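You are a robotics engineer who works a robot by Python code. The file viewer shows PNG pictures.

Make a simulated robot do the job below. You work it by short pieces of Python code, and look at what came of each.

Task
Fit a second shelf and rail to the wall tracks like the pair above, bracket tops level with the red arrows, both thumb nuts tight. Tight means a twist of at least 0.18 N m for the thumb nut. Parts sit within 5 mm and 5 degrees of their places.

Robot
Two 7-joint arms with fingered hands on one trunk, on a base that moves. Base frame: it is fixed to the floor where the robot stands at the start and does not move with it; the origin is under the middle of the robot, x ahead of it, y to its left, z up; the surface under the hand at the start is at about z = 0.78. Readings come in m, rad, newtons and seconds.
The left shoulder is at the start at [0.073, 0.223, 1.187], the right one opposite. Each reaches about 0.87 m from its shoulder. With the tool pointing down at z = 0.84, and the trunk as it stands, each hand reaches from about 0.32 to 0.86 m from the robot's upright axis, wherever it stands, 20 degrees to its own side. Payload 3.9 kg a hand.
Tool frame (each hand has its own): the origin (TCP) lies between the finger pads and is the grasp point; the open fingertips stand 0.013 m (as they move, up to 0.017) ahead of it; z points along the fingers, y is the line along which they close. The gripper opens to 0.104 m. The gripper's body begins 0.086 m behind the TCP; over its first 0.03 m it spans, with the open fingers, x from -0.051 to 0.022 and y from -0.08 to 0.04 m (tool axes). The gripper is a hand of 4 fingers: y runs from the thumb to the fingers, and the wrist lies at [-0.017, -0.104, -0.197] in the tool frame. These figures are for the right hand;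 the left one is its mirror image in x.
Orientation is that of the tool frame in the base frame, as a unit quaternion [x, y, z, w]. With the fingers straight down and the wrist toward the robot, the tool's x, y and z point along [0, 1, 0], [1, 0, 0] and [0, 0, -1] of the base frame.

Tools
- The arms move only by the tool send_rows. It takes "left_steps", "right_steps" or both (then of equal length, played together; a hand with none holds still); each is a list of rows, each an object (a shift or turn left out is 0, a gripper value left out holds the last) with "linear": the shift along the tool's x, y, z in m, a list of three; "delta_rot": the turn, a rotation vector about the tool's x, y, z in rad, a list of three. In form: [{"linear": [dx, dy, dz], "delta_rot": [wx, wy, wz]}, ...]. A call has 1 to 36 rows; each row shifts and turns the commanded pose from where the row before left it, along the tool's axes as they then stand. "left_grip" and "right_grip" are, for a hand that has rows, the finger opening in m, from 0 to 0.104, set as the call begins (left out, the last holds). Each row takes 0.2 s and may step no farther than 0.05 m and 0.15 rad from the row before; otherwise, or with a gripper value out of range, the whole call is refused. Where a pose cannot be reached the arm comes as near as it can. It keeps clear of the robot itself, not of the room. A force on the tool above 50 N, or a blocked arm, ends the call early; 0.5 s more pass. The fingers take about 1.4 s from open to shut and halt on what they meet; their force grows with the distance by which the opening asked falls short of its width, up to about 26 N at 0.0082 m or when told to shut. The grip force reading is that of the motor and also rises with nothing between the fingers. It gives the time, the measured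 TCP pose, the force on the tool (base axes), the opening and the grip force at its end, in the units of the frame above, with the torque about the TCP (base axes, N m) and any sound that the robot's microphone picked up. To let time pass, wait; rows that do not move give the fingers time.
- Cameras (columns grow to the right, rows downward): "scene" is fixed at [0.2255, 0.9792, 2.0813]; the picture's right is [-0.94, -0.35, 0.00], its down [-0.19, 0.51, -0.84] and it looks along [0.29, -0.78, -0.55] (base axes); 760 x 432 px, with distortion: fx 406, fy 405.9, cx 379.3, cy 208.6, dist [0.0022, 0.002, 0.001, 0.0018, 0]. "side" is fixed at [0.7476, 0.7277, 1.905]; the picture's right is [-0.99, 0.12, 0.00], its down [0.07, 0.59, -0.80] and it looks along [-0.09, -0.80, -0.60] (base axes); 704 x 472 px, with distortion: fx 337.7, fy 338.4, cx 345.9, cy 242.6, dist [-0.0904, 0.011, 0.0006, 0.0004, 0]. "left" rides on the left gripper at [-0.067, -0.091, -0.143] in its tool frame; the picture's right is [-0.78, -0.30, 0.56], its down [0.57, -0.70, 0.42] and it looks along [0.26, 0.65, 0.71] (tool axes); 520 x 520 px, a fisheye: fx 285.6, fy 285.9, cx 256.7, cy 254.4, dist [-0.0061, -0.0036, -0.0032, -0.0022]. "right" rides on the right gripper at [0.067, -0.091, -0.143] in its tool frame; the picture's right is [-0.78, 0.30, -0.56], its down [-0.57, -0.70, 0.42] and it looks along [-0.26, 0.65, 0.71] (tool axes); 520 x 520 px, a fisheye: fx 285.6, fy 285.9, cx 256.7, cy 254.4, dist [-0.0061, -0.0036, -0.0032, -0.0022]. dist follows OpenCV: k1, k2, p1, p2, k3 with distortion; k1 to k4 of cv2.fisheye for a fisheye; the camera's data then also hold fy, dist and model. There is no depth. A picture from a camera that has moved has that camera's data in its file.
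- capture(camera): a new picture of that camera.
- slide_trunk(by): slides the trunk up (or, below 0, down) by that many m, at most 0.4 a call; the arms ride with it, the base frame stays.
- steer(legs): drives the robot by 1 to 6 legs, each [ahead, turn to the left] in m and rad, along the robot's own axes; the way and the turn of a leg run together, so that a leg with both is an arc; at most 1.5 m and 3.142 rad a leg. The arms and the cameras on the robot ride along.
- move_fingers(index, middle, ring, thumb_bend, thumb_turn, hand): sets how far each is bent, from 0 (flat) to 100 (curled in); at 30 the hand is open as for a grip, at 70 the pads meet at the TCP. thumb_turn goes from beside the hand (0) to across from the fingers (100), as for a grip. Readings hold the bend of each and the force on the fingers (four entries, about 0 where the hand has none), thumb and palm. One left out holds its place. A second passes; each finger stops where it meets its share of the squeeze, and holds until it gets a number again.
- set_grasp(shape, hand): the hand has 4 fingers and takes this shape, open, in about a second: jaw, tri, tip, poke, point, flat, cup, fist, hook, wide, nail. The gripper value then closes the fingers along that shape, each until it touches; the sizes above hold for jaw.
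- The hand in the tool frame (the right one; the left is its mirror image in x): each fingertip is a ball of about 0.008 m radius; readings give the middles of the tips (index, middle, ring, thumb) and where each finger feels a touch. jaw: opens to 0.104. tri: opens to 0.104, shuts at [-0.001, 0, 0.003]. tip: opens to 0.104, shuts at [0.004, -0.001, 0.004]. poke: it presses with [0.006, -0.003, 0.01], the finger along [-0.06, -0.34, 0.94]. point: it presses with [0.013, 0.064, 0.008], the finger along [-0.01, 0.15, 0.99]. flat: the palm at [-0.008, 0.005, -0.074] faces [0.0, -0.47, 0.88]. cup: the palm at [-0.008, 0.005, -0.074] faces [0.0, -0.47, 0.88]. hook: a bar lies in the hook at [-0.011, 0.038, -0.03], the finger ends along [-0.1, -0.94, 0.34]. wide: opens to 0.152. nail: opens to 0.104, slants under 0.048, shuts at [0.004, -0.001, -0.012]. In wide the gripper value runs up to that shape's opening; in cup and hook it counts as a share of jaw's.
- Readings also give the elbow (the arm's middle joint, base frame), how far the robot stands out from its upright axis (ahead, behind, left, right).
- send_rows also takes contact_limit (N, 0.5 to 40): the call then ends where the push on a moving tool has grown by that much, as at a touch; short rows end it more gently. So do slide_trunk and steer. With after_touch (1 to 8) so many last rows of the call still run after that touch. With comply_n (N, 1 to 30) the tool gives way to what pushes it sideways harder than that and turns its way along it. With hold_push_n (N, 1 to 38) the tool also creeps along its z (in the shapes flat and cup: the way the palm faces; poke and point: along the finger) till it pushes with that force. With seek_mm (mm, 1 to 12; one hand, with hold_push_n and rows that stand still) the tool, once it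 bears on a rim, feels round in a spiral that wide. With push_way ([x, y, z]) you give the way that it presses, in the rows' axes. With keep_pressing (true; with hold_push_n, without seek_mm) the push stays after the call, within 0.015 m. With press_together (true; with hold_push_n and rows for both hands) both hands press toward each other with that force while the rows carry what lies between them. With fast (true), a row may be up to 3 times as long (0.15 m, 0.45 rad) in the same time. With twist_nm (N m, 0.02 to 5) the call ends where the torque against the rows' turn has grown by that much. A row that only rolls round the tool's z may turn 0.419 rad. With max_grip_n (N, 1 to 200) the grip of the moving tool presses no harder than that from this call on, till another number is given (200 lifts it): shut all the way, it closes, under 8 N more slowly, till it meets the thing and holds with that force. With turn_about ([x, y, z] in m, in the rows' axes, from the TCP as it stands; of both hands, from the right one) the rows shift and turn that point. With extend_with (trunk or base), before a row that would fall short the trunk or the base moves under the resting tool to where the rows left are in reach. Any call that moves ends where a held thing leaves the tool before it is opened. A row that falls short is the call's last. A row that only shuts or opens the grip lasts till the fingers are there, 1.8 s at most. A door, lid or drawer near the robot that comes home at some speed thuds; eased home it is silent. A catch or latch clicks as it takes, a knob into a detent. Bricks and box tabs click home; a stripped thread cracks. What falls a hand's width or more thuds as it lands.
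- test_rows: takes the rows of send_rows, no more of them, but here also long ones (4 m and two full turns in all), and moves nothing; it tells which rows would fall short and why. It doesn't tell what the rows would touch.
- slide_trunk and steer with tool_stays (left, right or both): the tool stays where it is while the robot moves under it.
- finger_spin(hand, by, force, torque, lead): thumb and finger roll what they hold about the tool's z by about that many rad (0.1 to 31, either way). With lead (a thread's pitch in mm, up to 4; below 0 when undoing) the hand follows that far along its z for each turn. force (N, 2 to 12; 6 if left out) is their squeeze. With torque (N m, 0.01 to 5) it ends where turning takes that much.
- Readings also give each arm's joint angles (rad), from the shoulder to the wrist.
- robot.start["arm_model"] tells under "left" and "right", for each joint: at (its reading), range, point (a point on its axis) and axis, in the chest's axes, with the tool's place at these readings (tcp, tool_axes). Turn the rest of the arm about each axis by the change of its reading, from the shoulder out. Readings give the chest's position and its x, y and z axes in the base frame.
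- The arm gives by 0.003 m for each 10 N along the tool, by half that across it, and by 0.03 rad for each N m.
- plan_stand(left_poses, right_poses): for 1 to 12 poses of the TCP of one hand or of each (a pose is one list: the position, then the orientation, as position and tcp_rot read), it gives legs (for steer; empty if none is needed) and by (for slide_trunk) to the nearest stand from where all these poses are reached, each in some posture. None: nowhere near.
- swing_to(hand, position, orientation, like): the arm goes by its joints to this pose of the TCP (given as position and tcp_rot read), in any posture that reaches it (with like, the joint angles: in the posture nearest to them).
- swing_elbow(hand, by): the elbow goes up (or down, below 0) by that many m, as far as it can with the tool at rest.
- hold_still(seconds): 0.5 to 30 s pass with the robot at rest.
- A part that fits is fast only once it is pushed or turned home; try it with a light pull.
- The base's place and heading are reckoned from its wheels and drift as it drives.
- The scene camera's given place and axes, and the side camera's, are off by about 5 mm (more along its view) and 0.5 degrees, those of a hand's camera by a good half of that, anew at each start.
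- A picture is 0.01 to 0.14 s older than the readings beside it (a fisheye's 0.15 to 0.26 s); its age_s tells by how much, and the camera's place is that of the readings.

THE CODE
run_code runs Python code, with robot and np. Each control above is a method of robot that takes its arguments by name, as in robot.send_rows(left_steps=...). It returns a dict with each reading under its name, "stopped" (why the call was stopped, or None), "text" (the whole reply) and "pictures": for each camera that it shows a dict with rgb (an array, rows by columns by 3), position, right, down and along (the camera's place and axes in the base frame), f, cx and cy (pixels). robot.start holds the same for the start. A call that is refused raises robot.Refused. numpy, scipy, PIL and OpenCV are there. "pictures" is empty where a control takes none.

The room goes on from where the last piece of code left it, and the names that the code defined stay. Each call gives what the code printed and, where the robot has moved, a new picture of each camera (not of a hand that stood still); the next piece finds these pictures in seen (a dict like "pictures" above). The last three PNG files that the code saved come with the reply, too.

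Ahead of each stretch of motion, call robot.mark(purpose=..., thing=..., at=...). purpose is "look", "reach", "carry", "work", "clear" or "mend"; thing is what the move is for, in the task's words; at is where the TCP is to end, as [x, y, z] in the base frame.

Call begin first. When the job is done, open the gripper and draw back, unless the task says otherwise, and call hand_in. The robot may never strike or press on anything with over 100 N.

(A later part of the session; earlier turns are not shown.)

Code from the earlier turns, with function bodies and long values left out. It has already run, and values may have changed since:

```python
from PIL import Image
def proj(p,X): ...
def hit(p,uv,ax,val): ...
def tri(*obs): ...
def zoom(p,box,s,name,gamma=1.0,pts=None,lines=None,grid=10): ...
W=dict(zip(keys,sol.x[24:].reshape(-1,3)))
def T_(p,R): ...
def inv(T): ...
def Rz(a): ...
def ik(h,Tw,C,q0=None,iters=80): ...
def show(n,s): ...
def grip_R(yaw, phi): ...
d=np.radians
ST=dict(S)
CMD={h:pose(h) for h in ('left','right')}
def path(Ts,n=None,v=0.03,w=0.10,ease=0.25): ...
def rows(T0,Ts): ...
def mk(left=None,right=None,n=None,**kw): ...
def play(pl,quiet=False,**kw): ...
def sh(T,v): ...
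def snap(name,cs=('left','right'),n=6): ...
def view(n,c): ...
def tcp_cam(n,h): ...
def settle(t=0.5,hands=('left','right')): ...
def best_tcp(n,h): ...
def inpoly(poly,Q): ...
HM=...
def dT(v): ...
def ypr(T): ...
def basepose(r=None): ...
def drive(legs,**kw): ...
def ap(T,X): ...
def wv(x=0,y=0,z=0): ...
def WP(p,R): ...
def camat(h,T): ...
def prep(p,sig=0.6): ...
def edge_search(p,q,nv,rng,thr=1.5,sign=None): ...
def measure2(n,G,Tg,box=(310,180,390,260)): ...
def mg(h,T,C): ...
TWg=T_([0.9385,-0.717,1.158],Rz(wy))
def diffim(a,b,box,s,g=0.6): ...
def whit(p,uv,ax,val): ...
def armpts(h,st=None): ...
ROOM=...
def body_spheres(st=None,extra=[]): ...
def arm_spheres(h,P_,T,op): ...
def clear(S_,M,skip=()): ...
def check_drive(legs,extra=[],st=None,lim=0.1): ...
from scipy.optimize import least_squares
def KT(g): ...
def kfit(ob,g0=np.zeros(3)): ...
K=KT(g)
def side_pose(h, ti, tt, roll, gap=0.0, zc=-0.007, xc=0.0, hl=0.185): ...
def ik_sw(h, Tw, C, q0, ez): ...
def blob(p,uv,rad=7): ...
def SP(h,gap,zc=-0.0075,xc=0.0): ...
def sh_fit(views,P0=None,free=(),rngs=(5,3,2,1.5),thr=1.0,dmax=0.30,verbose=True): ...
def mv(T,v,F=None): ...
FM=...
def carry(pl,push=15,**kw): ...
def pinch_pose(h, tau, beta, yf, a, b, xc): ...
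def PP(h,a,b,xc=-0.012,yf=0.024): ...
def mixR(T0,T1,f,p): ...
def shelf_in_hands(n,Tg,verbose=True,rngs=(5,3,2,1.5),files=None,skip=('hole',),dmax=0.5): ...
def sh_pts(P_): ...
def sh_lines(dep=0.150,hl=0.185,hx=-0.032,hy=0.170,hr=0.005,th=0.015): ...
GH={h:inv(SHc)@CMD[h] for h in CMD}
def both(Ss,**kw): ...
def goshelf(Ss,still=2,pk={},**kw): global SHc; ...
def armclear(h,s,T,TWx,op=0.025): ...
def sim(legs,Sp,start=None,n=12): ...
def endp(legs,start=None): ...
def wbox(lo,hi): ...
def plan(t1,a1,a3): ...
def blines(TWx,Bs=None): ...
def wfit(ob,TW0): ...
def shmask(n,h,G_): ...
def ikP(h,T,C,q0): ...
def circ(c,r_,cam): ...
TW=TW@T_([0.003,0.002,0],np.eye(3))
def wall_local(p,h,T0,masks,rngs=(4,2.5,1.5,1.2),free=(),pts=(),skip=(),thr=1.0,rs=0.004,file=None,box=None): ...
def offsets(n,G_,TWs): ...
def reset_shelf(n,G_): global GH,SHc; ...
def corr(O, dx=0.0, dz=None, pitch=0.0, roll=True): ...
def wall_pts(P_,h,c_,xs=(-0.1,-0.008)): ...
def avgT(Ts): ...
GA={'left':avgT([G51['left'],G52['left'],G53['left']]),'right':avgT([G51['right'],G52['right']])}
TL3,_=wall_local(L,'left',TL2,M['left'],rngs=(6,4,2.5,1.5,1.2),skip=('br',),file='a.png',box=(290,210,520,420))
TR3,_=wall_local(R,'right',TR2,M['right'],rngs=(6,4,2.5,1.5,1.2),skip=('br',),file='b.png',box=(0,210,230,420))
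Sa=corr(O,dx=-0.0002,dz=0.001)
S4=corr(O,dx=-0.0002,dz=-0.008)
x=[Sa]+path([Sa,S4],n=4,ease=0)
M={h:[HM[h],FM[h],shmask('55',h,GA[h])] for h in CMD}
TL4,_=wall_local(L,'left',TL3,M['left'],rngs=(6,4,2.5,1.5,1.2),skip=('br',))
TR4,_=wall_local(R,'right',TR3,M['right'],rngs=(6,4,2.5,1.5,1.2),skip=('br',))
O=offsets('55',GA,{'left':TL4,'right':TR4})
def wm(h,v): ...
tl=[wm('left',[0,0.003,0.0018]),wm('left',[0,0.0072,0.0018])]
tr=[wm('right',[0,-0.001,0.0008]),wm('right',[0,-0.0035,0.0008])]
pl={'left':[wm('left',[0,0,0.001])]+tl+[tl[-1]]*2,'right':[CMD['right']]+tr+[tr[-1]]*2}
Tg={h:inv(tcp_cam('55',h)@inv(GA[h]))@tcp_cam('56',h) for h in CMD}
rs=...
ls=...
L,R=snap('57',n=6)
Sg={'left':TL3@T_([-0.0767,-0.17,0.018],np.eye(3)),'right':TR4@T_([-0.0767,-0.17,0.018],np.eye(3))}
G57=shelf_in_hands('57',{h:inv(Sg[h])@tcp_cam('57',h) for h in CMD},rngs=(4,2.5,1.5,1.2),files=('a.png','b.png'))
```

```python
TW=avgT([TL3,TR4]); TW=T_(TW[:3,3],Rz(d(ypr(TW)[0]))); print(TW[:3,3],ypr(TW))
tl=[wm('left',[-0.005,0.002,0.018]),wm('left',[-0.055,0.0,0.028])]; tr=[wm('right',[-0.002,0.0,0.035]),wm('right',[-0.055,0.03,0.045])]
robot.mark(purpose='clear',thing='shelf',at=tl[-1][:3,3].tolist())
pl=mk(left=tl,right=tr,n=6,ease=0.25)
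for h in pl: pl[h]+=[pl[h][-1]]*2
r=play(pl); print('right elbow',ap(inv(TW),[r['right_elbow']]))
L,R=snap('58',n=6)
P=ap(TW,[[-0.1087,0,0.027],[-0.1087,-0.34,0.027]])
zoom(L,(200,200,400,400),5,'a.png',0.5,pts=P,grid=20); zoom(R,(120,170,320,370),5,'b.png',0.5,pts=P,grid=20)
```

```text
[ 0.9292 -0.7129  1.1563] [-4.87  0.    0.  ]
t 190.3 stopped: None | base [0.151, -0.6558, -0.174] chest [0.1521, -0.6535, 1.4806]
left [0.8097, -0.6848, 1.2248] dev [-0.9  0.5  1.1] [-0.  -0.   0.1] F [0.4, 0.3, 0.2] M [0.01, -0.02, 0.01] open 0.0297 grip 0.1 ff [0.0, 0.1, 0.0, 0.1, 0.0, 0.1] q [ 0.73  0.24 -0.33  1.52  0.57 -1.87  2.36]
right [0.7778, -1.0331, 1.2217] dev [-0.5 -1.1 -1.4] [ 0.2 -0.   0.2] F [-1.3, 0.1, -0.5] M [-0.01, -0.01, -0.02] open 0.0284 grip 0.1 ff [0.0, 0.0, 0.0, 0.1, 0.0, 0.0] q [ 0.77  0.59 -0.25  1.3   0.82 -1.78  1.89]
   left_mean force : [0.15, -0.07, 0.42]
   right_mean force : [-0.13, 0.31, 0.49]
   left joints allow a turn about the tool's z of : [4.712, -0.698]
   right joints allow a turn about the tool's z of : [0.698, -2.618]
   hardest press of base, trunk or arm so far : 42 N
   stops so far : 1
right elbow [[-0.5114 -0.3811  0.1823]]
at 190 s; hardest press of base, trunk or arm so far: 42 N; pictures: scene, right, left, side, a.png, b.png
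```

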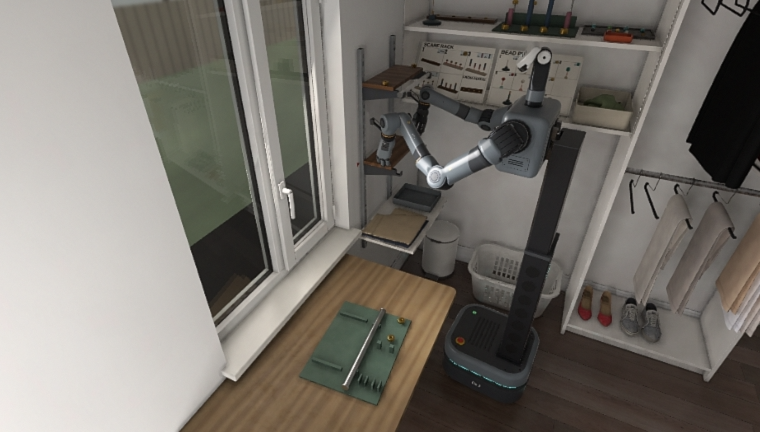

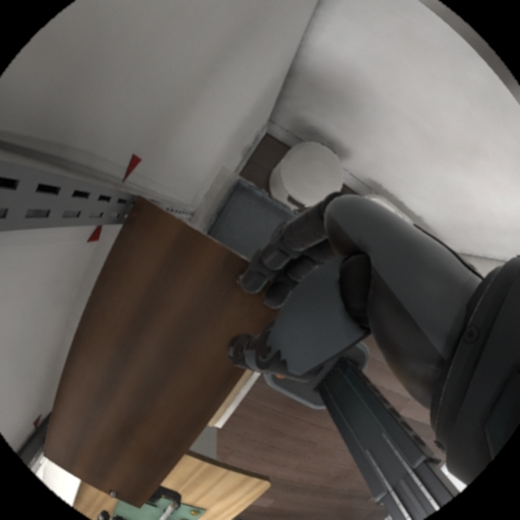

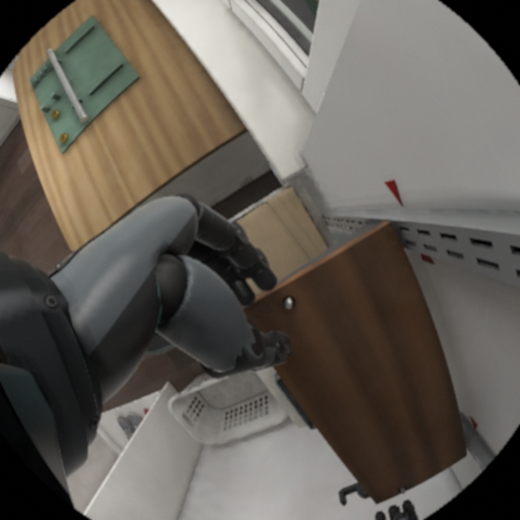

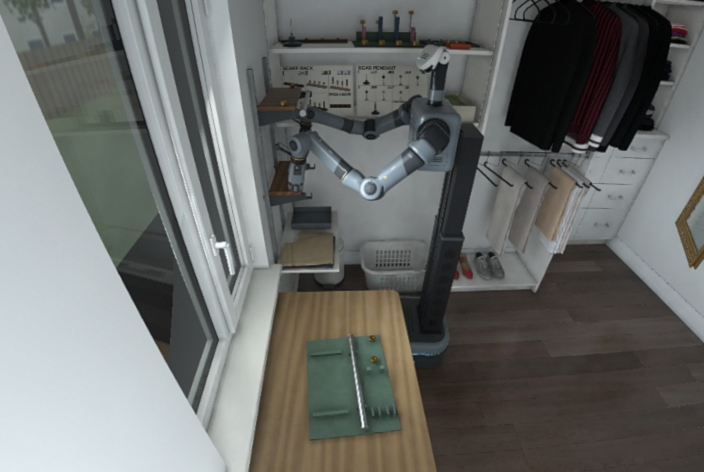

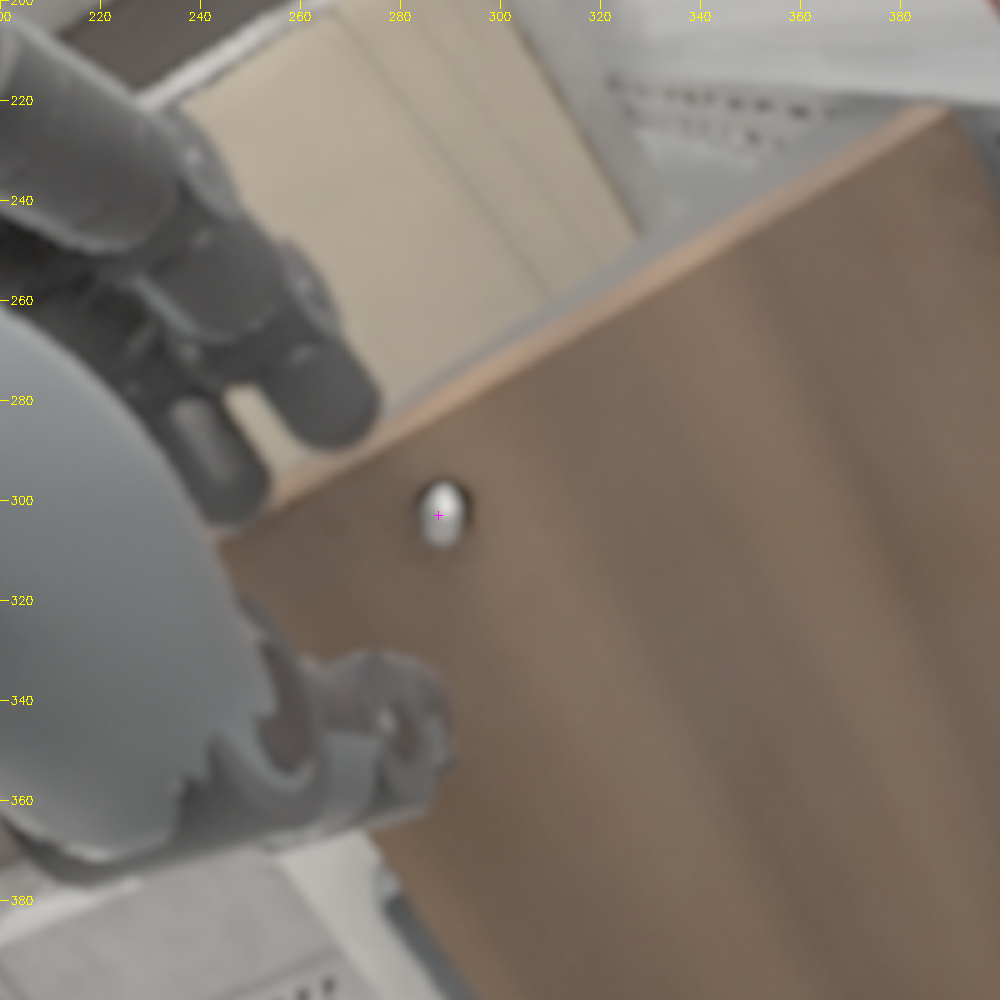

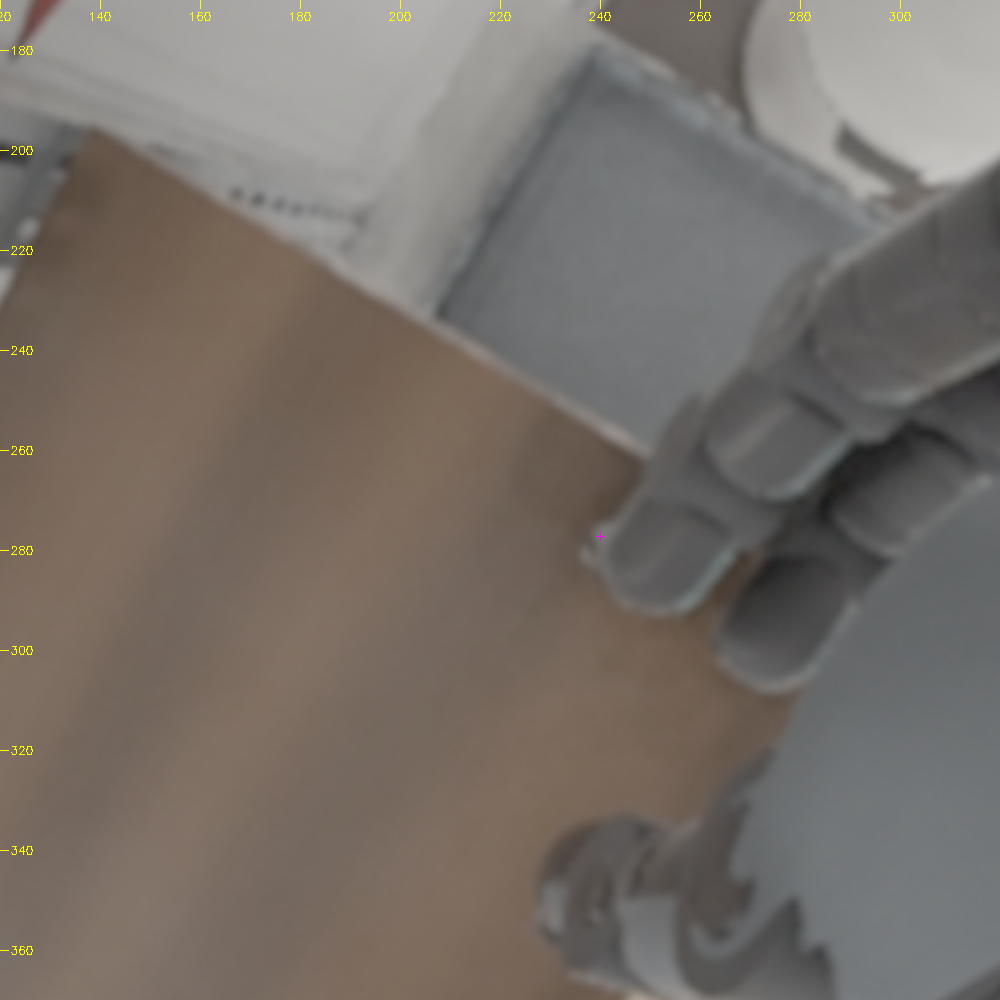

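```python
ROOM['shelf2']=((-0.152,-0.356,0.002),(0,0.016,0.018)); ROOM.pop('handle'); ROOM['handle']=((0.02,0.50,-0.05),(0.1,0.62,0.15))
T2O=TW@inv(TWg)
def odo(x,y,hd): B_=T2O@T_([x,y,0],Rz(d(hd))); return np.r_[B_[:2,3],d(ypr(B_)[0])]
goal=odo(0.12,-0.05,0); a0=ST['robot x, y, heading'][2]; Sp=body_spheres(ST)
for t1,a1,a3 in[(70,0.05,0.2),(65,0.1,0.25),(60,0.1,0.3),(70,0.1,0.15)]:
    mkl=lambda v:[(-v[0],0),(-a1,d(t1)-a0),(v[1],0),(a3,goal[2]-d(t1))]
    v=least_squares(lambda v:(endp(mkl(v))-goal)[:2],[0.3,0.4]).x; legs=mkl(v); e,b=sim(legs,Sp,n=16)
    print(np.round(legs,2).tolist(),[(k,v_) for k,v_ in b if v_[0]<0.11])
```

```text
[[-0.33, 0.0], [-0.05, 1.4], [0.5, 0.0], [0.2, -1.22]] [('shelf2', (0.019, 'right hand', 0, 0)), ('studR', (0.021, 'right hand', 0, 0)), ('upR2', (0.021, 'right wrist', 0, 0)), ('brR', (0.032, 'right hand', 0, 0)), ('upper', (0.033, 'right wrist', 0, 0)), ('studL', (0.034, 'left hand', 0, 0)), ('brL', (0.039, 'left hand', 0, 0)), ('upL2', (0.046, 'left wrist', 0, 0)), ('closet shelf', (0.054, 'right upper', 0, 0)), ('closet things', (0.054, 'right wrist', 0, 0)), ('upR', (0.054, 'right wrist', 0, 0)), ('upL', (0.071, 'left wrist', 0, 0)), ('leg', (0.073, 'base', 3, 15)), ('trackR', (0.081, 'right hand', 0, 0)), ('trackL', (0.093, 'left hand', 0, 0)), ('wall', (0.097, 'left hand', 0, 0))]
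[[-0.38, 0.0], [-0.1, 1.31], [0.51, 0.0], [0.25, -1.13]] [('shelf2', (0.019, 'right hand', 0, 0)), ('upR2', (0.021, 'right wrist', 0, 0)), ('studR', (0.023, 'right hand', 0, 0)), ('brR', (0.032, 'right hand', 0, 0)), ('upper', (0.033, 'right wrist', 0, 0)), ('studL', (0.035, 'left hand', 0, 0)), ('brL', (0.039, 'left hand', 0, 0)), ('upL2', (0.046, 'left wrist', 0, 0)), ('closet shelf', (0.054, 'right upper', 0, 0)), ('closet things', (0.054, 'right wrist', 0, 0)), ('upR', (0.056, 'right hand', 0, 0)), ('upL', (0.073, 'left wrist', 0, 0)), ('leg', (0.073, 'base', 3, 15)), ('trackR', (0.084, 'right hand', 0, 0)), ('trackL', (0.095, 'left hand', 0, 0)), ('wall', (0.1, 'left hand', 0, 0))]
[[-0.46, 0.0], [-0.1, 1.22], [0.49, 0.0], [0.3, -1.05]] [('upR2', (0.021, 'right wrist', 0, 0)), ('shelf2', (0.021, 'right hand', 0, 0)), ('studR', (0.027, 'right hand', 0, 0)), ('brR', (0.032, 'right hand', 0, 0)), ('upper', (0.033, 'right wrist', 0, 0)), ('studL', (0.038, 'left hand', 0, 0)), ('brL', (0.04, 'left hand', 0, 0)), ('upL2', (0.046, 'left wrist', 0, 0)), ('closet things', (0.054, 'right wrist', 0, 0)), ('closet shelf', (0.055, 'right upper', 0, 0)), ('upR', (0.057, 'right hand', 0, 0)), ('leg', (0.073, 'base', 3, 15)), ('upL', (0.075, 'left hand', 0, 0)), ('trackR', (0.089, 'right hand', 0, 0)), ('trackL', (0.1, 'left hand', 0, 0)), ('wall', (0.105, 'left hand', 0, 0))]
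[[-0.27, 0.0], [-0.1, 1.4], [0.56, 0.0], [0.15, -1.22]] [('studR', (0.018, 'right hand', 0, 0)), ('shelf2', (0.019, 'right hand', 0, 0)), ('upR2', (0.021, 'right wrist', 0, 1)), ('brR', (0.032, 'right hand', 0, 0)), ('studL', (0.032, 'left hand', 0, 0)), ('upper', (0.033, 'right wrist', 0, 0)), ('brL', (0.039, 'left hand', 0, 0)), ('upL2', (0.046, 'left wrist', 0, 0)), ('upR', (0.052, 'right wrist', 0, 0)), ('closet things', (0.053, 'right wrist', 0, 0)), ('closet shelf', (0.054, 'right upper', 0, 0)), ('upL', (0.068, 'left wrist', 0, 0)), ('leg', (0.073, 'base', 3, 15)), ('trackR', (0.078, 'right hand', 0, 0)), ('trackL', (0.089, 'left hand', 0, 0)), ('wall', (0.093, 'left hand', 0, 0))]
at 190 s; hardest press of base, trunk or arm so far: 42 N; pictures: none, as the robot has not moved
```

```python
t1,a1,a3=66,0.08,0.22
v=least_squares(lambda v:(endp(mkl(v))-goal)[:2],[0.3,0.4]).x; legs=mkl(v); print(np.round(legs,3))
e,b=sim(legs[1:],Sp,start=list(endp(legs[:1])),n=20); print(b[:5])
if b[0][1][0]>0.06:
    robot.mark(purpose='reach',thing='rail',at=ap(T2O,[[0.6245,0.054,0.807]])[0].tolist())
    r=drive([list(map(float,l)) for l in legs]); r=settle(0.5)
    L,R=snap('59',n=4)
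    for h in CMD: CMD[h]=best_tcp('59',h)
    ks=['matNL','matNR','nut1','nut2']; P=ap(T2O,[W[k] for k in ks]); rl=[ap(T2O,np.array([[0.6255,0.239,0.807],[0.6235,-0.131,0.807]]))]
    zoom(L,(0,60,400,460),2.5,'a.png',0.7,pts=P,lines=rl,grid=20); zoom(R,(120,120,520,520),2.5,'b.png',0.7,pts=P,lines=rl,grid=20)
```

```text
[[-0.363  0.   ]
 [-0.08   1.326]
 [ 0.513  0.   ]
 [ 0.22  -1.152]]
[('leg', (0.073, 'base', 2, 19)), ('closet shelf', (0.103, 'right upper', 0, 0)), ('closet things', (0.113, 'right upper', 0, 0)), ('clothes', (0.121, 'base', 0, 14)), ('panel', (0.138, 'base', 0, 16))]
t 202.3 stopped: None | base [0.1105, -0.0114, 0.047] chest [0.1096, -0.0183, 1.4812]
left [0.7587, 0.0959, 1.2231] dev [-1.8 -8.5 -0.6] [-0.   0.2  0.3] F [-0.7, -0.4, -0.4] M [0.04, -0.02, 0.01] open 0.0297 grip 0.0 ff [0.1, 0.1, 0.0, 0.0, 0.0, 0.0] q [ 0.73  0.24 -0.33  1.52  0.57 -1.87  2.35]
right [0.8024, -0.2499, 1.2222] dev [-2.7 -8.9 -0.9] [0.3 0.2 0.3] F [0.1, -0.8, -0.1] M [0.03, -0.02, -0.01] open 0.0284 grip 0.0 ff [0.1, 0.1, 0.0, 0.0, 0.0, 0.0] q [ 0.77  0.58 -0.25  1.3   0.82 -1.78  1.89]
   hardest press of base, trunk or arm so far : 42 N
   stops so far : 1
settled t 202.8 {'left': ([-0.04, -0.37, -0.15], [0.02, -0.01, 0.01], 0.0297, [0.0, 0.1, 0.1, 0.0, 0.1, 0.0]), 'right': ([-0.07, -0.12, 0.16], [0.04, -0.02, -0.01], 0.0284, [0.0, 0.1, 0.1, 0.1, 0.0, 0.0])}
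at 203 s; hardest press of base, trunk or arm so far: 42 N; pictures: scene, right, left, side, a.png, b.png
```

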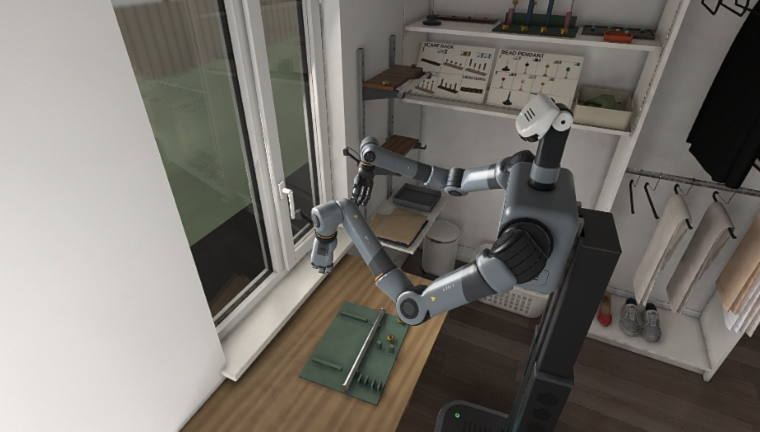

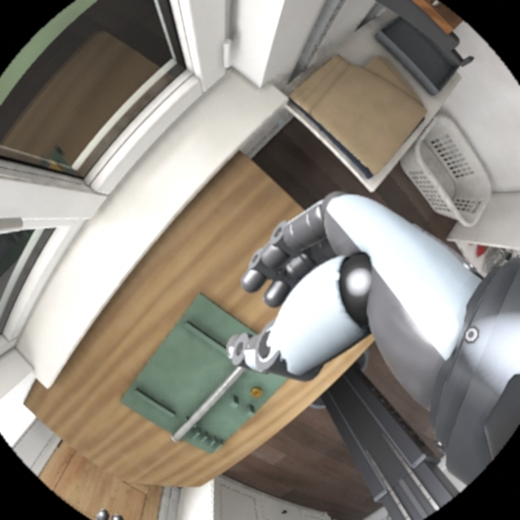

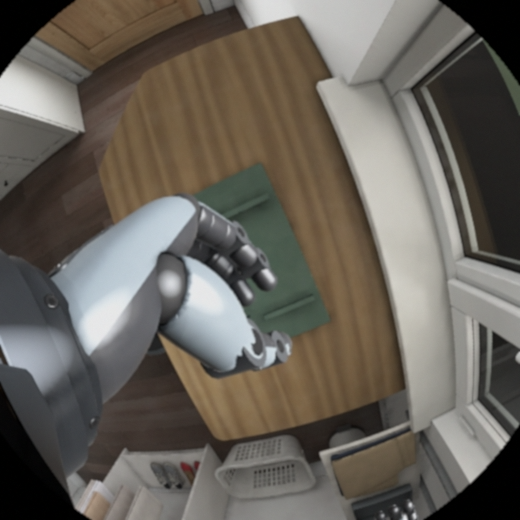

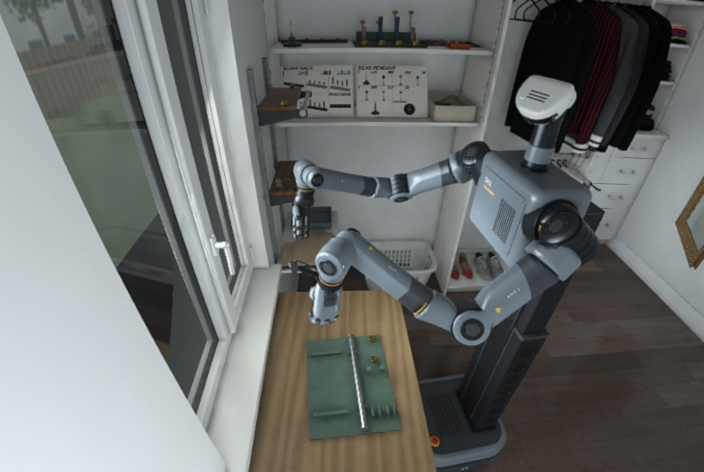

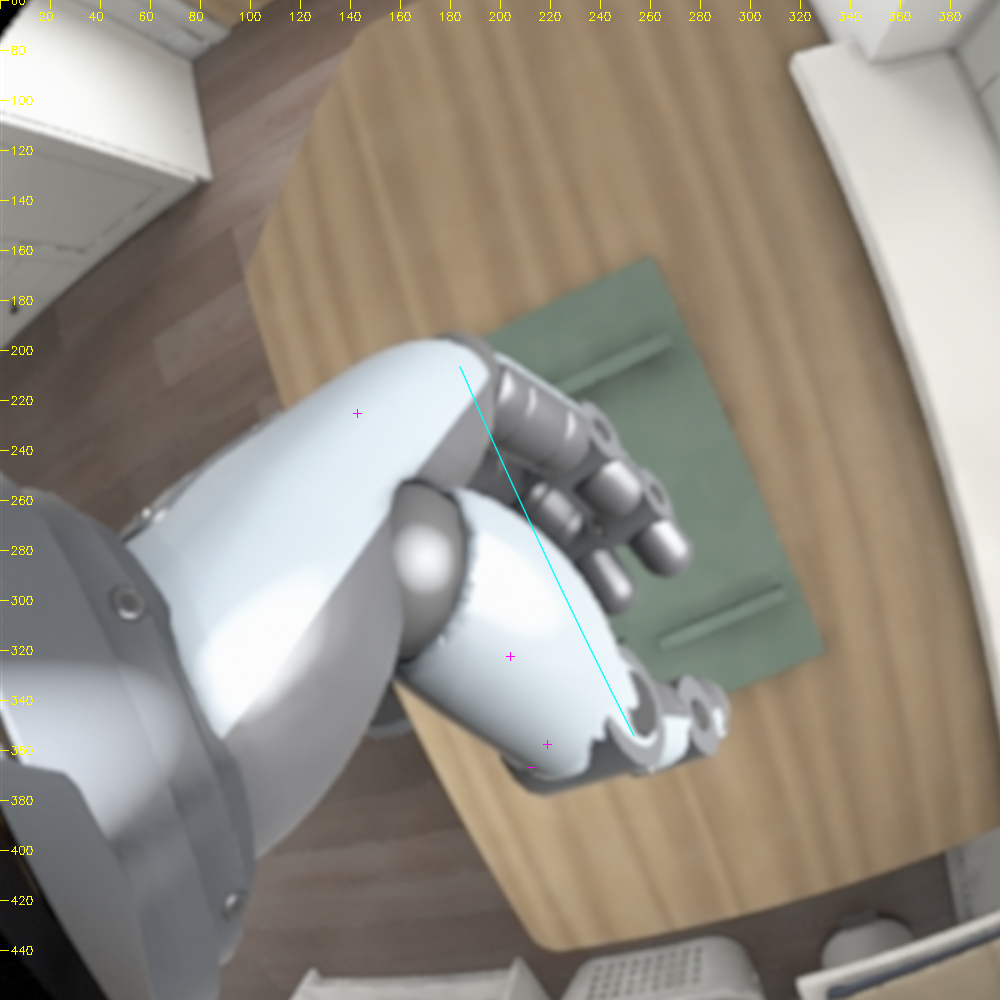

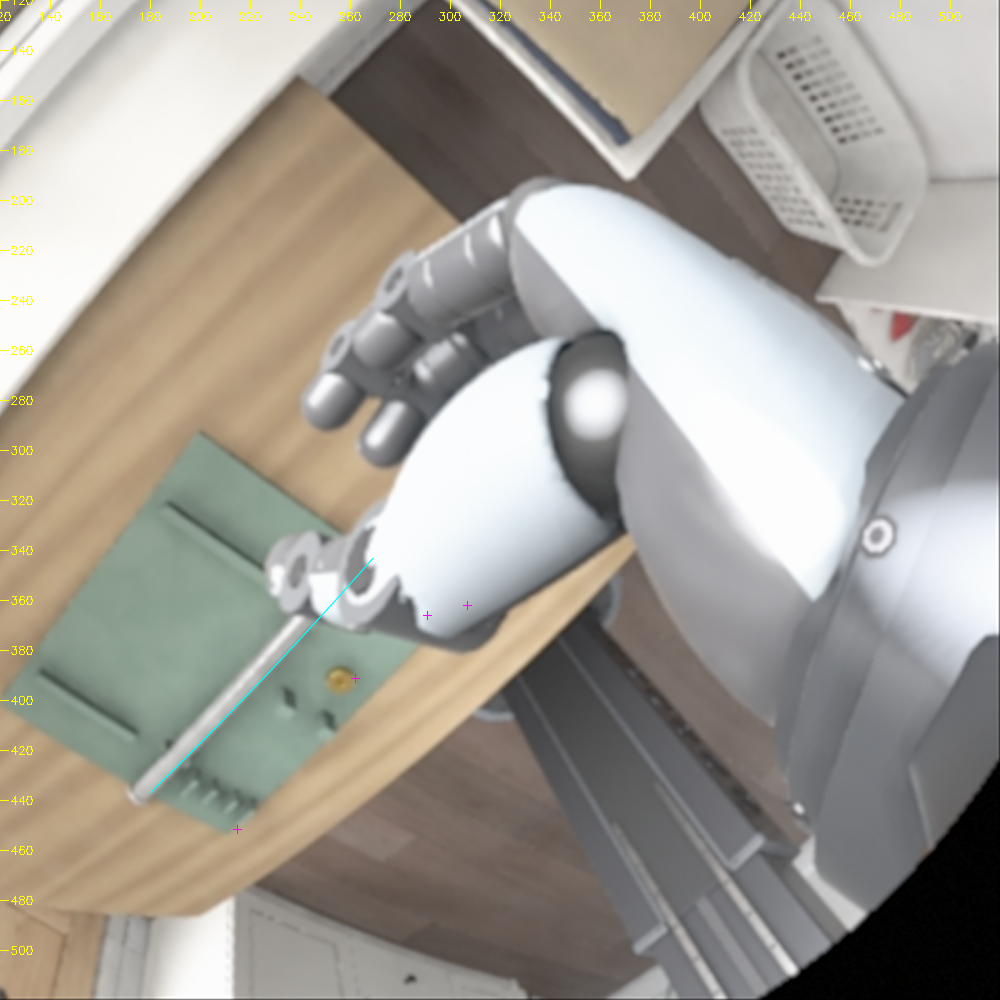

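```python
W['matFR']=ap(inv(K),[hit(view('40','right'),(159.5,242),2,0.7843)])[0]; W['matFL']=ap(inv(K),[hit(view('40','left'),(341,231.5),2,0.7843)])[0]; print(W['matFR'],W['matFL'])
ob=[(R,'matFR',(200.5,293)),(R,'nut2',(255.5,391.5)),(R,'matNL',(211,453.5)),(R,'matFL',(121,399)),(L,'matFL',(260,162.5)),(L,'matFR',(329,320.5))]
g=kfit(ob); K=KT(g); TW=K@TWg; T2O=K.copy()
rc=ap(K,[[0.6245,0.054,0.807]])[0]; yk=d(-0.5)+g[2]; print(rc)
TLp=T_(rc+[0,0.006,0.065],grip_R(yk,0))
TRc=basepose()@T_([0.42,-0.25,1.02],grip_R(d(5),d(15)))
Cc=T_(ST['chest position'],np.array(ST['chest axes']).T)
show('L',ik('left',TLp,Cc,ST['left_joint angles'])); show('L',ik('left',sh(TLp,[0,0,0.065]),Cc,ST['left_joint angles'])); show('R',ik('right',TRc,Cc,ST['right_joint angles']))
pl=mk(left=[mixR(CMD['left'],TLp,0.75,TLp[:3,3]+[0.02,0.01,0.10]),TLp],right=TRc,v=0.035,w=0.125,ease=0.2)
for h in pl: pl[h]+=[pl[h][-1]]*2
t=robot.test_rows(**{h+'_steps':rows(CMD[h],x) for h,x in pl.items()}); print(len(pl['left']),t['text'][:200])
if 'every row is in reach' in t['text']:
    robot.mark(purpose='reach',thing='rail',at=TLp[:3,3].tolist())
    r=play(pl,left_grip=0.036,right_grip=0.04)
    L,R=snap('60',n=6); print(r['left_fingertips'],ap(inv(basepose()),[r['right_elbow']]))
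    rl=[ap(K,np.linspace([0.6261,0.239,0.807],[0.6229,-0.131,0.807],10))]
    zoom(L,(0,0,520,520),2,'a.png',0.7,pts=ap(K,[W[k] for k in ks]),lines=rl,grid=40); zoom(R,(0,0,520,520),2,'b.png',0.7,pts=ap(K,[W[k] for k in ks]),lines=rl,grid=40)
```

```text
[ 0.8026 -0.1388  0.7843] [0.8095 0.2477 0.7843]
g [-1.3 14. ] mm 0.83 deg; res [ 0.2 -0.8  1.8  0.4  1.  -0.9 -2.   0.   0.2 -1.  -0.8 -0.6]
[0.6232 0.0666 0.807 ]
L err 0.0 m 0.76 q [ 0.32  0.36 -1.1   1.2  -0.23 -0.77  1.35] el [0.28 0.29 1.22] wr [0.52 0.09 1.07]
L err 0.0 m 0.88 q [ 0.33  0.48 -1.09  1.49 -0.12 -0.95  1.27] el [0.28 0.32 1.23] wr [0.52 0.09 1.13]
R err 0.0 m 0.42 q [-0.28  1.02 -0.53  2.09  0.36 -0.59  0.86] el [ 0.16 -0.48  1.32] wr [ 0.45 -0.32  1.21]
19 every row is in reach
left fingertips at the last pose, as now bent (base frame): [[0.646, 0.064, 0.868], [0.645, 0.084, 0.868], [0.646, 0.104, 0.871], [0.599, 0.072, 0.869]]
right fingertips at the l
t 206.7 stopped: None | base [0.1105, -0.0114, 0.047] chest [0.1089, -0.0162, 1.4813]
left [0.6238, 0.0723, 0.8731] dev [ 0.6 -0.3  1.1] [-0.1  0.1 -0.2] F [0.3, 0.0, -1.0] M [0.01, -0.01, -0.01] open 0.0349 grip 0.1 ff [0.1, 0.1, 0.1, 0.0, 0.0, 0.0] q [ 0.42  0.42 -1.27  1.22 -0.17 -0.78  1.5 ]
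right [0.5417, -0.2429, 1.0191] dev [ 0.  -1.5 -0.9] [ 0.1  0.1 -0.2] F [-0.4, 0.4, 0.4] M [0.01, 0.03, 0.01] open 0.0371 grip 0.0 ff [0.0, 0.0, 0.0, 0.0, 0.0, 0.0] q [-0.32  0.94 -0.46  2.1   0.42 -0.64  0.72]
   left_mean force : [-0.18, -0.21, -0.2]
   right_mean force : [-0.15, 0.08, -0.05]
   left joints allow a turn about the tool's z of : [1.745, -1.222]
   right joints allow a turn about the tool's z of : [1.92, -0.524]
   hardest press of base, trunk or arm so far : 42 N
   stops so far : 1
[[-0.0093, 0.026, 0.0039], [0.0106, 0.0263, 0.0037], [0.0321, 0.0261, 0.001], [-0.0001, -0.0272, 0.0024]] [[ 0.0106 -0.4513  1.3036]]
at 207 s; hardest press of base, trunk or arm so far: 42 N; pictures: scene, right, left, side, a.png, b.png
```

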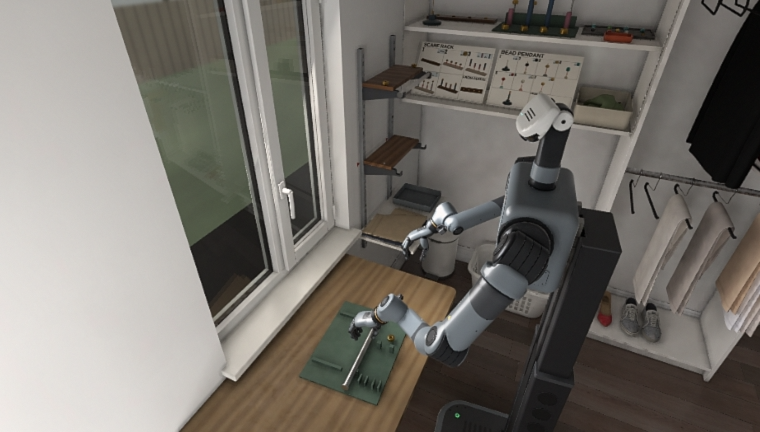

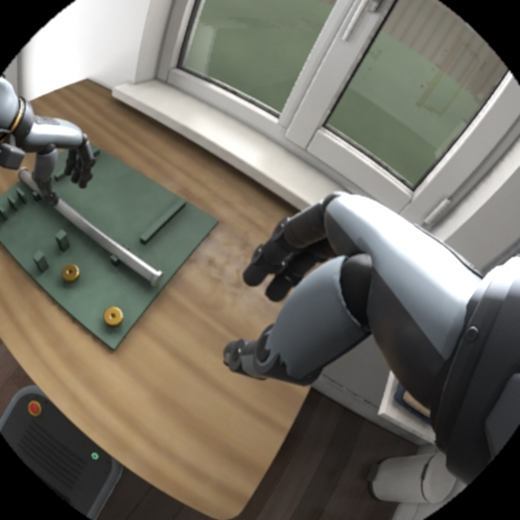

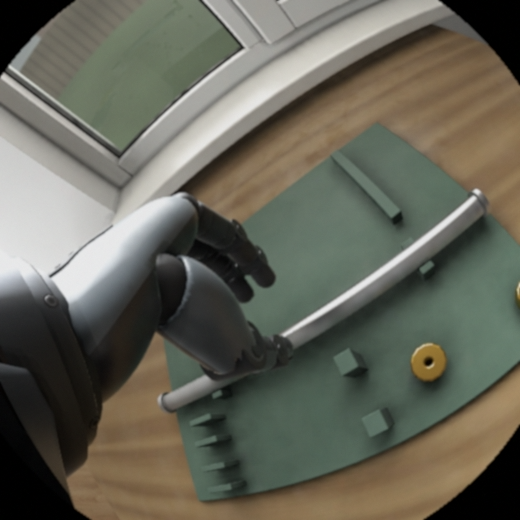

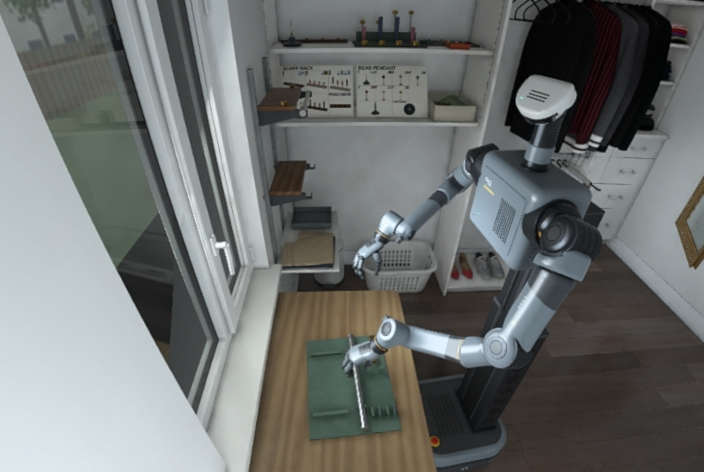

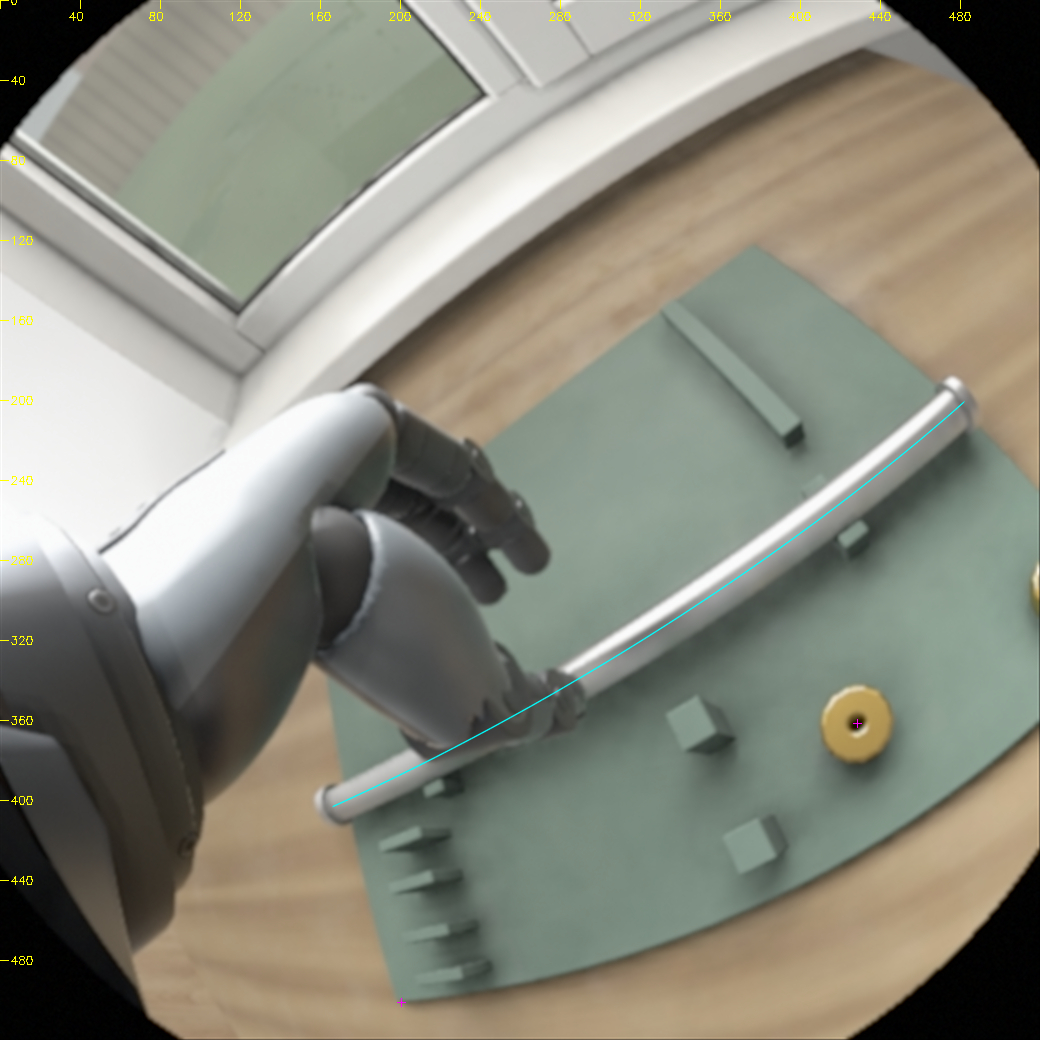

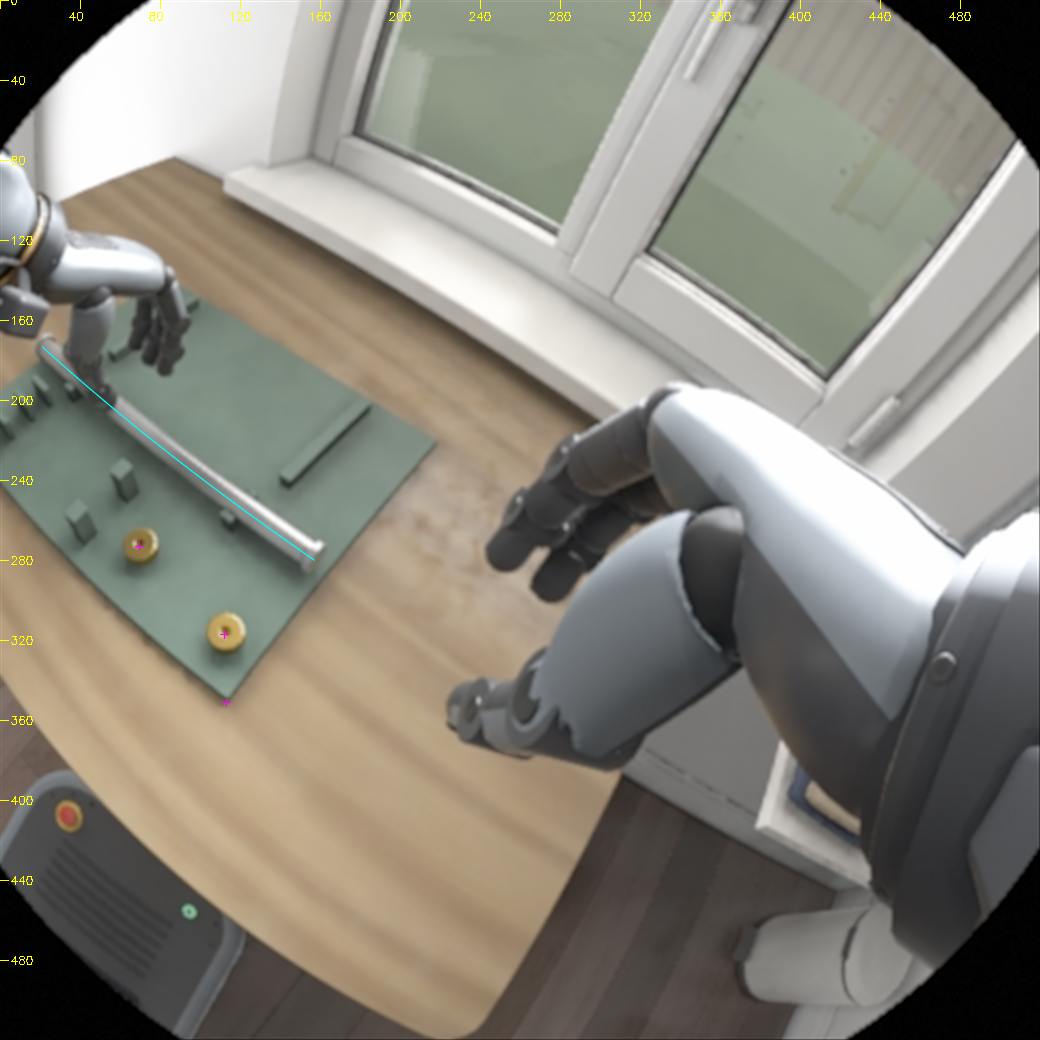

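```python
RP=dict(r=0.0095,hl=0.181,cr=0.0125,ct=0.005)
def rail_pts(T,c,P_):
    o=ap(inv(T),[c])[0]; rho=np.hypot(o[0],o[2]); a0=np.arctan2(o[2],o[0]); X=[];D=[];K_=[]
    for e in(-1,1):
        a=a0+e*np.arccos(P_['r']/rho)
        for y in np.linspace(-0.17,0.17,69): X.append([P_['r']*np.cos(a),y,P_['r']*np.sin(a)]); D.append([0,1,0]); K_.append('side')
    for s in(-1,1):
        for t in np.linspace(-1.1,1.1,9):
            a=a0+t; X.append([P_['cr']*np.cos(a),s*(P_['hl']+P_['ct']),P_['cr']*np.sin(a)]); D.append([-np.sin(a),0,np.cos(a)]); K_.append('cap' if s*o[1]<P_['hl'] else 'no')
    return np.array(X),np.array(D),np.array(K_)
def rail_lines(T,c,P_=None):
    P_=P_ or RP; X,_,K_=rail_pts(T,c,P_); t=np.linspace(0,2*np.pi,25)
    return [ap(T,X[:69:4]),ap(T,X[69:138:4])]+[ap(T,np.c_[P_['cr']*np.cos(t),np.full(25,s*y),P_['cr']*np.sin(t)]) for s in(-1,1) for y in(P_['hl'],P_['hl']+P_['ct'])]
def rail_fit(views,T0,free=(),rngs=(4,2.5,1.5,1.2),thr=1.0,verbose=True,pri=0.01):
    T=T0.copy(); P_=dict(RP)
    for rng in rngs:
        data=[]
        for p,masks in views:
            X,D,K_=rail_pts(T,p['position'],P_); Xw=ap(T,X); q=proj(p,Xw); tq=proj(p,Xw+1e-3*D@T[:3,:3].T)-q; tq/=np.linalg.norm(tq,axis=1)[:,None]; nv=np.c_[-tq[:,1],tq[:,0]]
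            ok=(q>5).all(1)&(q<515).all(1)&(np.hypot(q[:,0]-259.5,q[:,1]-259.5)<300)&(K_!='no')
            for m in masks: ok&=~inpoly(m,q)
            i=np.where(ok)[0]; off,g_=edge_search(p,q[i],nv[i],rng,thr); i=i[g_]; data.append((i,q[i]+nv[i]*off[g_,None],nv[i]))
        def un(x):
            P2=dict(P_)
            for j,f in enumerate(free): P2[f]=P_[f]+x[5+j]
            return T@dT(np.r_[x[:4],0,x[4]]),P2
        def res(x):
            T2,P2=un(x); r=[((proj(p,ap(T2,rail_pts(T2,p['position'],P2)[0][i]))-m)*nv).sum(1)/0.35 for (p,_),(i,m,nv) in zip(views,data)]
            r.append([(P2[f]-RP[f])/0.002 for f in free]); D_=inv(T0)@T2; r.append(np.r_[D_[:3,3]/pri,D_[[0,2],1]/(pri*5)]); return np.concatenate(r)
        s=least_squares(res,np.zeros(5+len(free)),loss='soft_l1',x_scale=0.001); T,P_=un(s.x)
    if verbose: print('rail n',[(len(x[0]),int((x[0]>=138).sum())) for x in data],'med',round(float(np.median(np.abs(s.fun))*.35),2),'sd',(np.sqrt(np.diag(np.linalg.pinv(s.jac.T@s.jac)))[:5]*[1e3,1e3,1e3,57,57]).round(2),{f:round(P_[f]*1e3,2) for f in free})
    return T,P_
FM['left']=[(280,285),(268,250),(232,212),(180,188),(115,255),(160,335),(205,372),(222,383),(290,368),(299,348),(285,328),(256,322),(250,306),(262,296)]
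RT,P_=rail_fit([(L,[HM['left'],FM['left']]),(R,[[(0,100),(100,100),(100,190),(62,212),(30,195),(0,190)]])],T_(rc+[0.002,0,0],Rz(yk)),free=('r','hl'))
print(RT[:3,3],ypr(RT))
Image.fromarray(np.hstack([zoom(L,(440,175,500,235),11,None,0.7,lines=rail_lines(RT,L['position'],P_)),zoom(L,(145,370,205,430),11,None,0.7,lines=rail_lines(RT,L['position'],P_))])).save('a.png')
zoom(R,(115,240,175,300),11,'b.png',0.7,lines=rail_lines(RT,R['position'],P_))
print('post top',tri((L,(345,361)),(R,(61,232.5))))
```

```text
rail n [(109, 15), (73, 0)] med 0.23 sd [0.75 1.17 1.71 0.49 0.21] {'r': np.float64(7.03), 'hl': np.float64(138.44)}
[0.6054 0.048  0.8479] [ 1.19 -0.02  1.88]
post top (array([0.5801, 0.0452, 0.8248]), [[-0.7, -2.6], [-1.0, 0.7]])
at 207 s; hardest press of base, trunk or arm so far: 42 N; pictures: a.png, b.png
```

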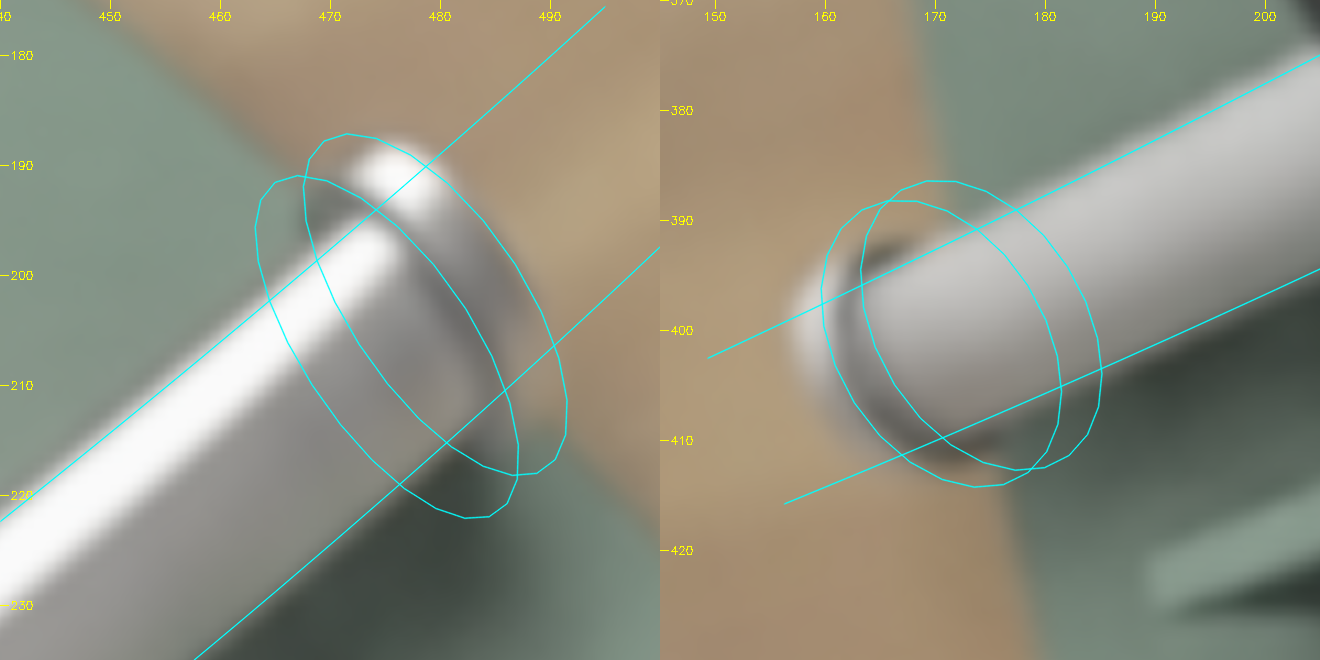

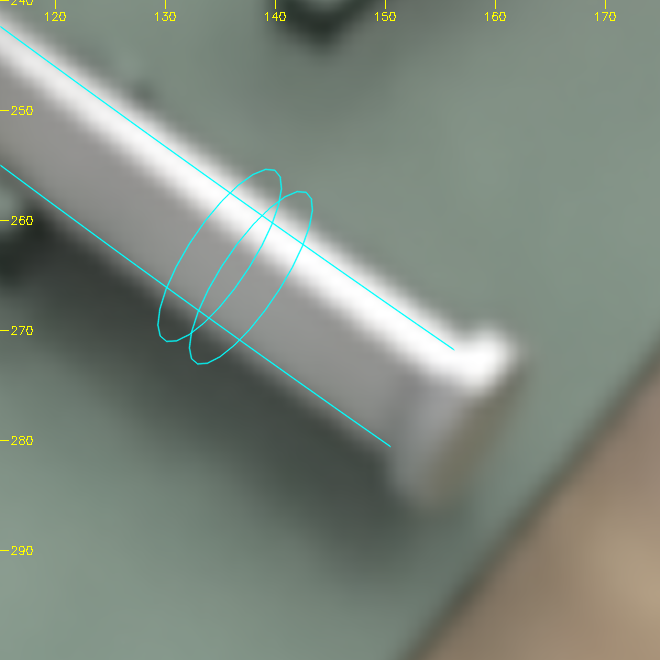

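```python
RP.update(cr=0.0118)
T0=T_([0.6318,0.051,0.807],Rz(d(-0.6)))
vs=[(view('34','right'),[HM['right']]),(view('34','left'),[HM['left'],[(240,360),(320,380),(325,465),(280,465)]]),(view('35','right'),[HM['right']]),(view('35','left'),[HM['left']]),(view('40','right'),[HM['right']]),(view('40','left'),[HM['left']])]
RTo,P_=rail_fit(vs,T0,free=('r','hl'),rngs=(3,2,1.5,1.2),pri=0.003); print(RTo[:3,3],ypr(RTo))
Image.fromarray(np.hstack([zoom(view('35','right'),(130,420,200,490),9,None,0.7,lines=rail_lines(RTo,view('35','right')['position'],P_)),zoom(view('35','left'),(320,420,390,490),9,None,0.6,lines=rail_lines(RTo,view('35','left')['position'],P_))])).save('a.png')
Image.fromarray(np.hstack([zoom(view('34','right'),(110,295,180,365),9,None,0.7,lines=rail_lines(RTo,view('34','right')['position'],P_)),zoom(view('40','right'),(320,335,390,405),9,None,0.6,lines=rail_lines(RTo,view('40','right')['position'],P_))])).save('b.png')
```

```text
rail n [(136, 5), (100, 3), (22, 4), (25, 8), (41, 0), (57, 0)] med 0.6 sd [0.04 0.1  0.09 0.05 0.02] {'r': np.float64(8.41), 'hl': np.float64(181.61)}
[0.6316 0.0509 0.8053] [-0.64 -0.    0.98]
at 207 s; hardest press of base, trunk or arm so far: 42 N; pictures: a.png, b.png
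```

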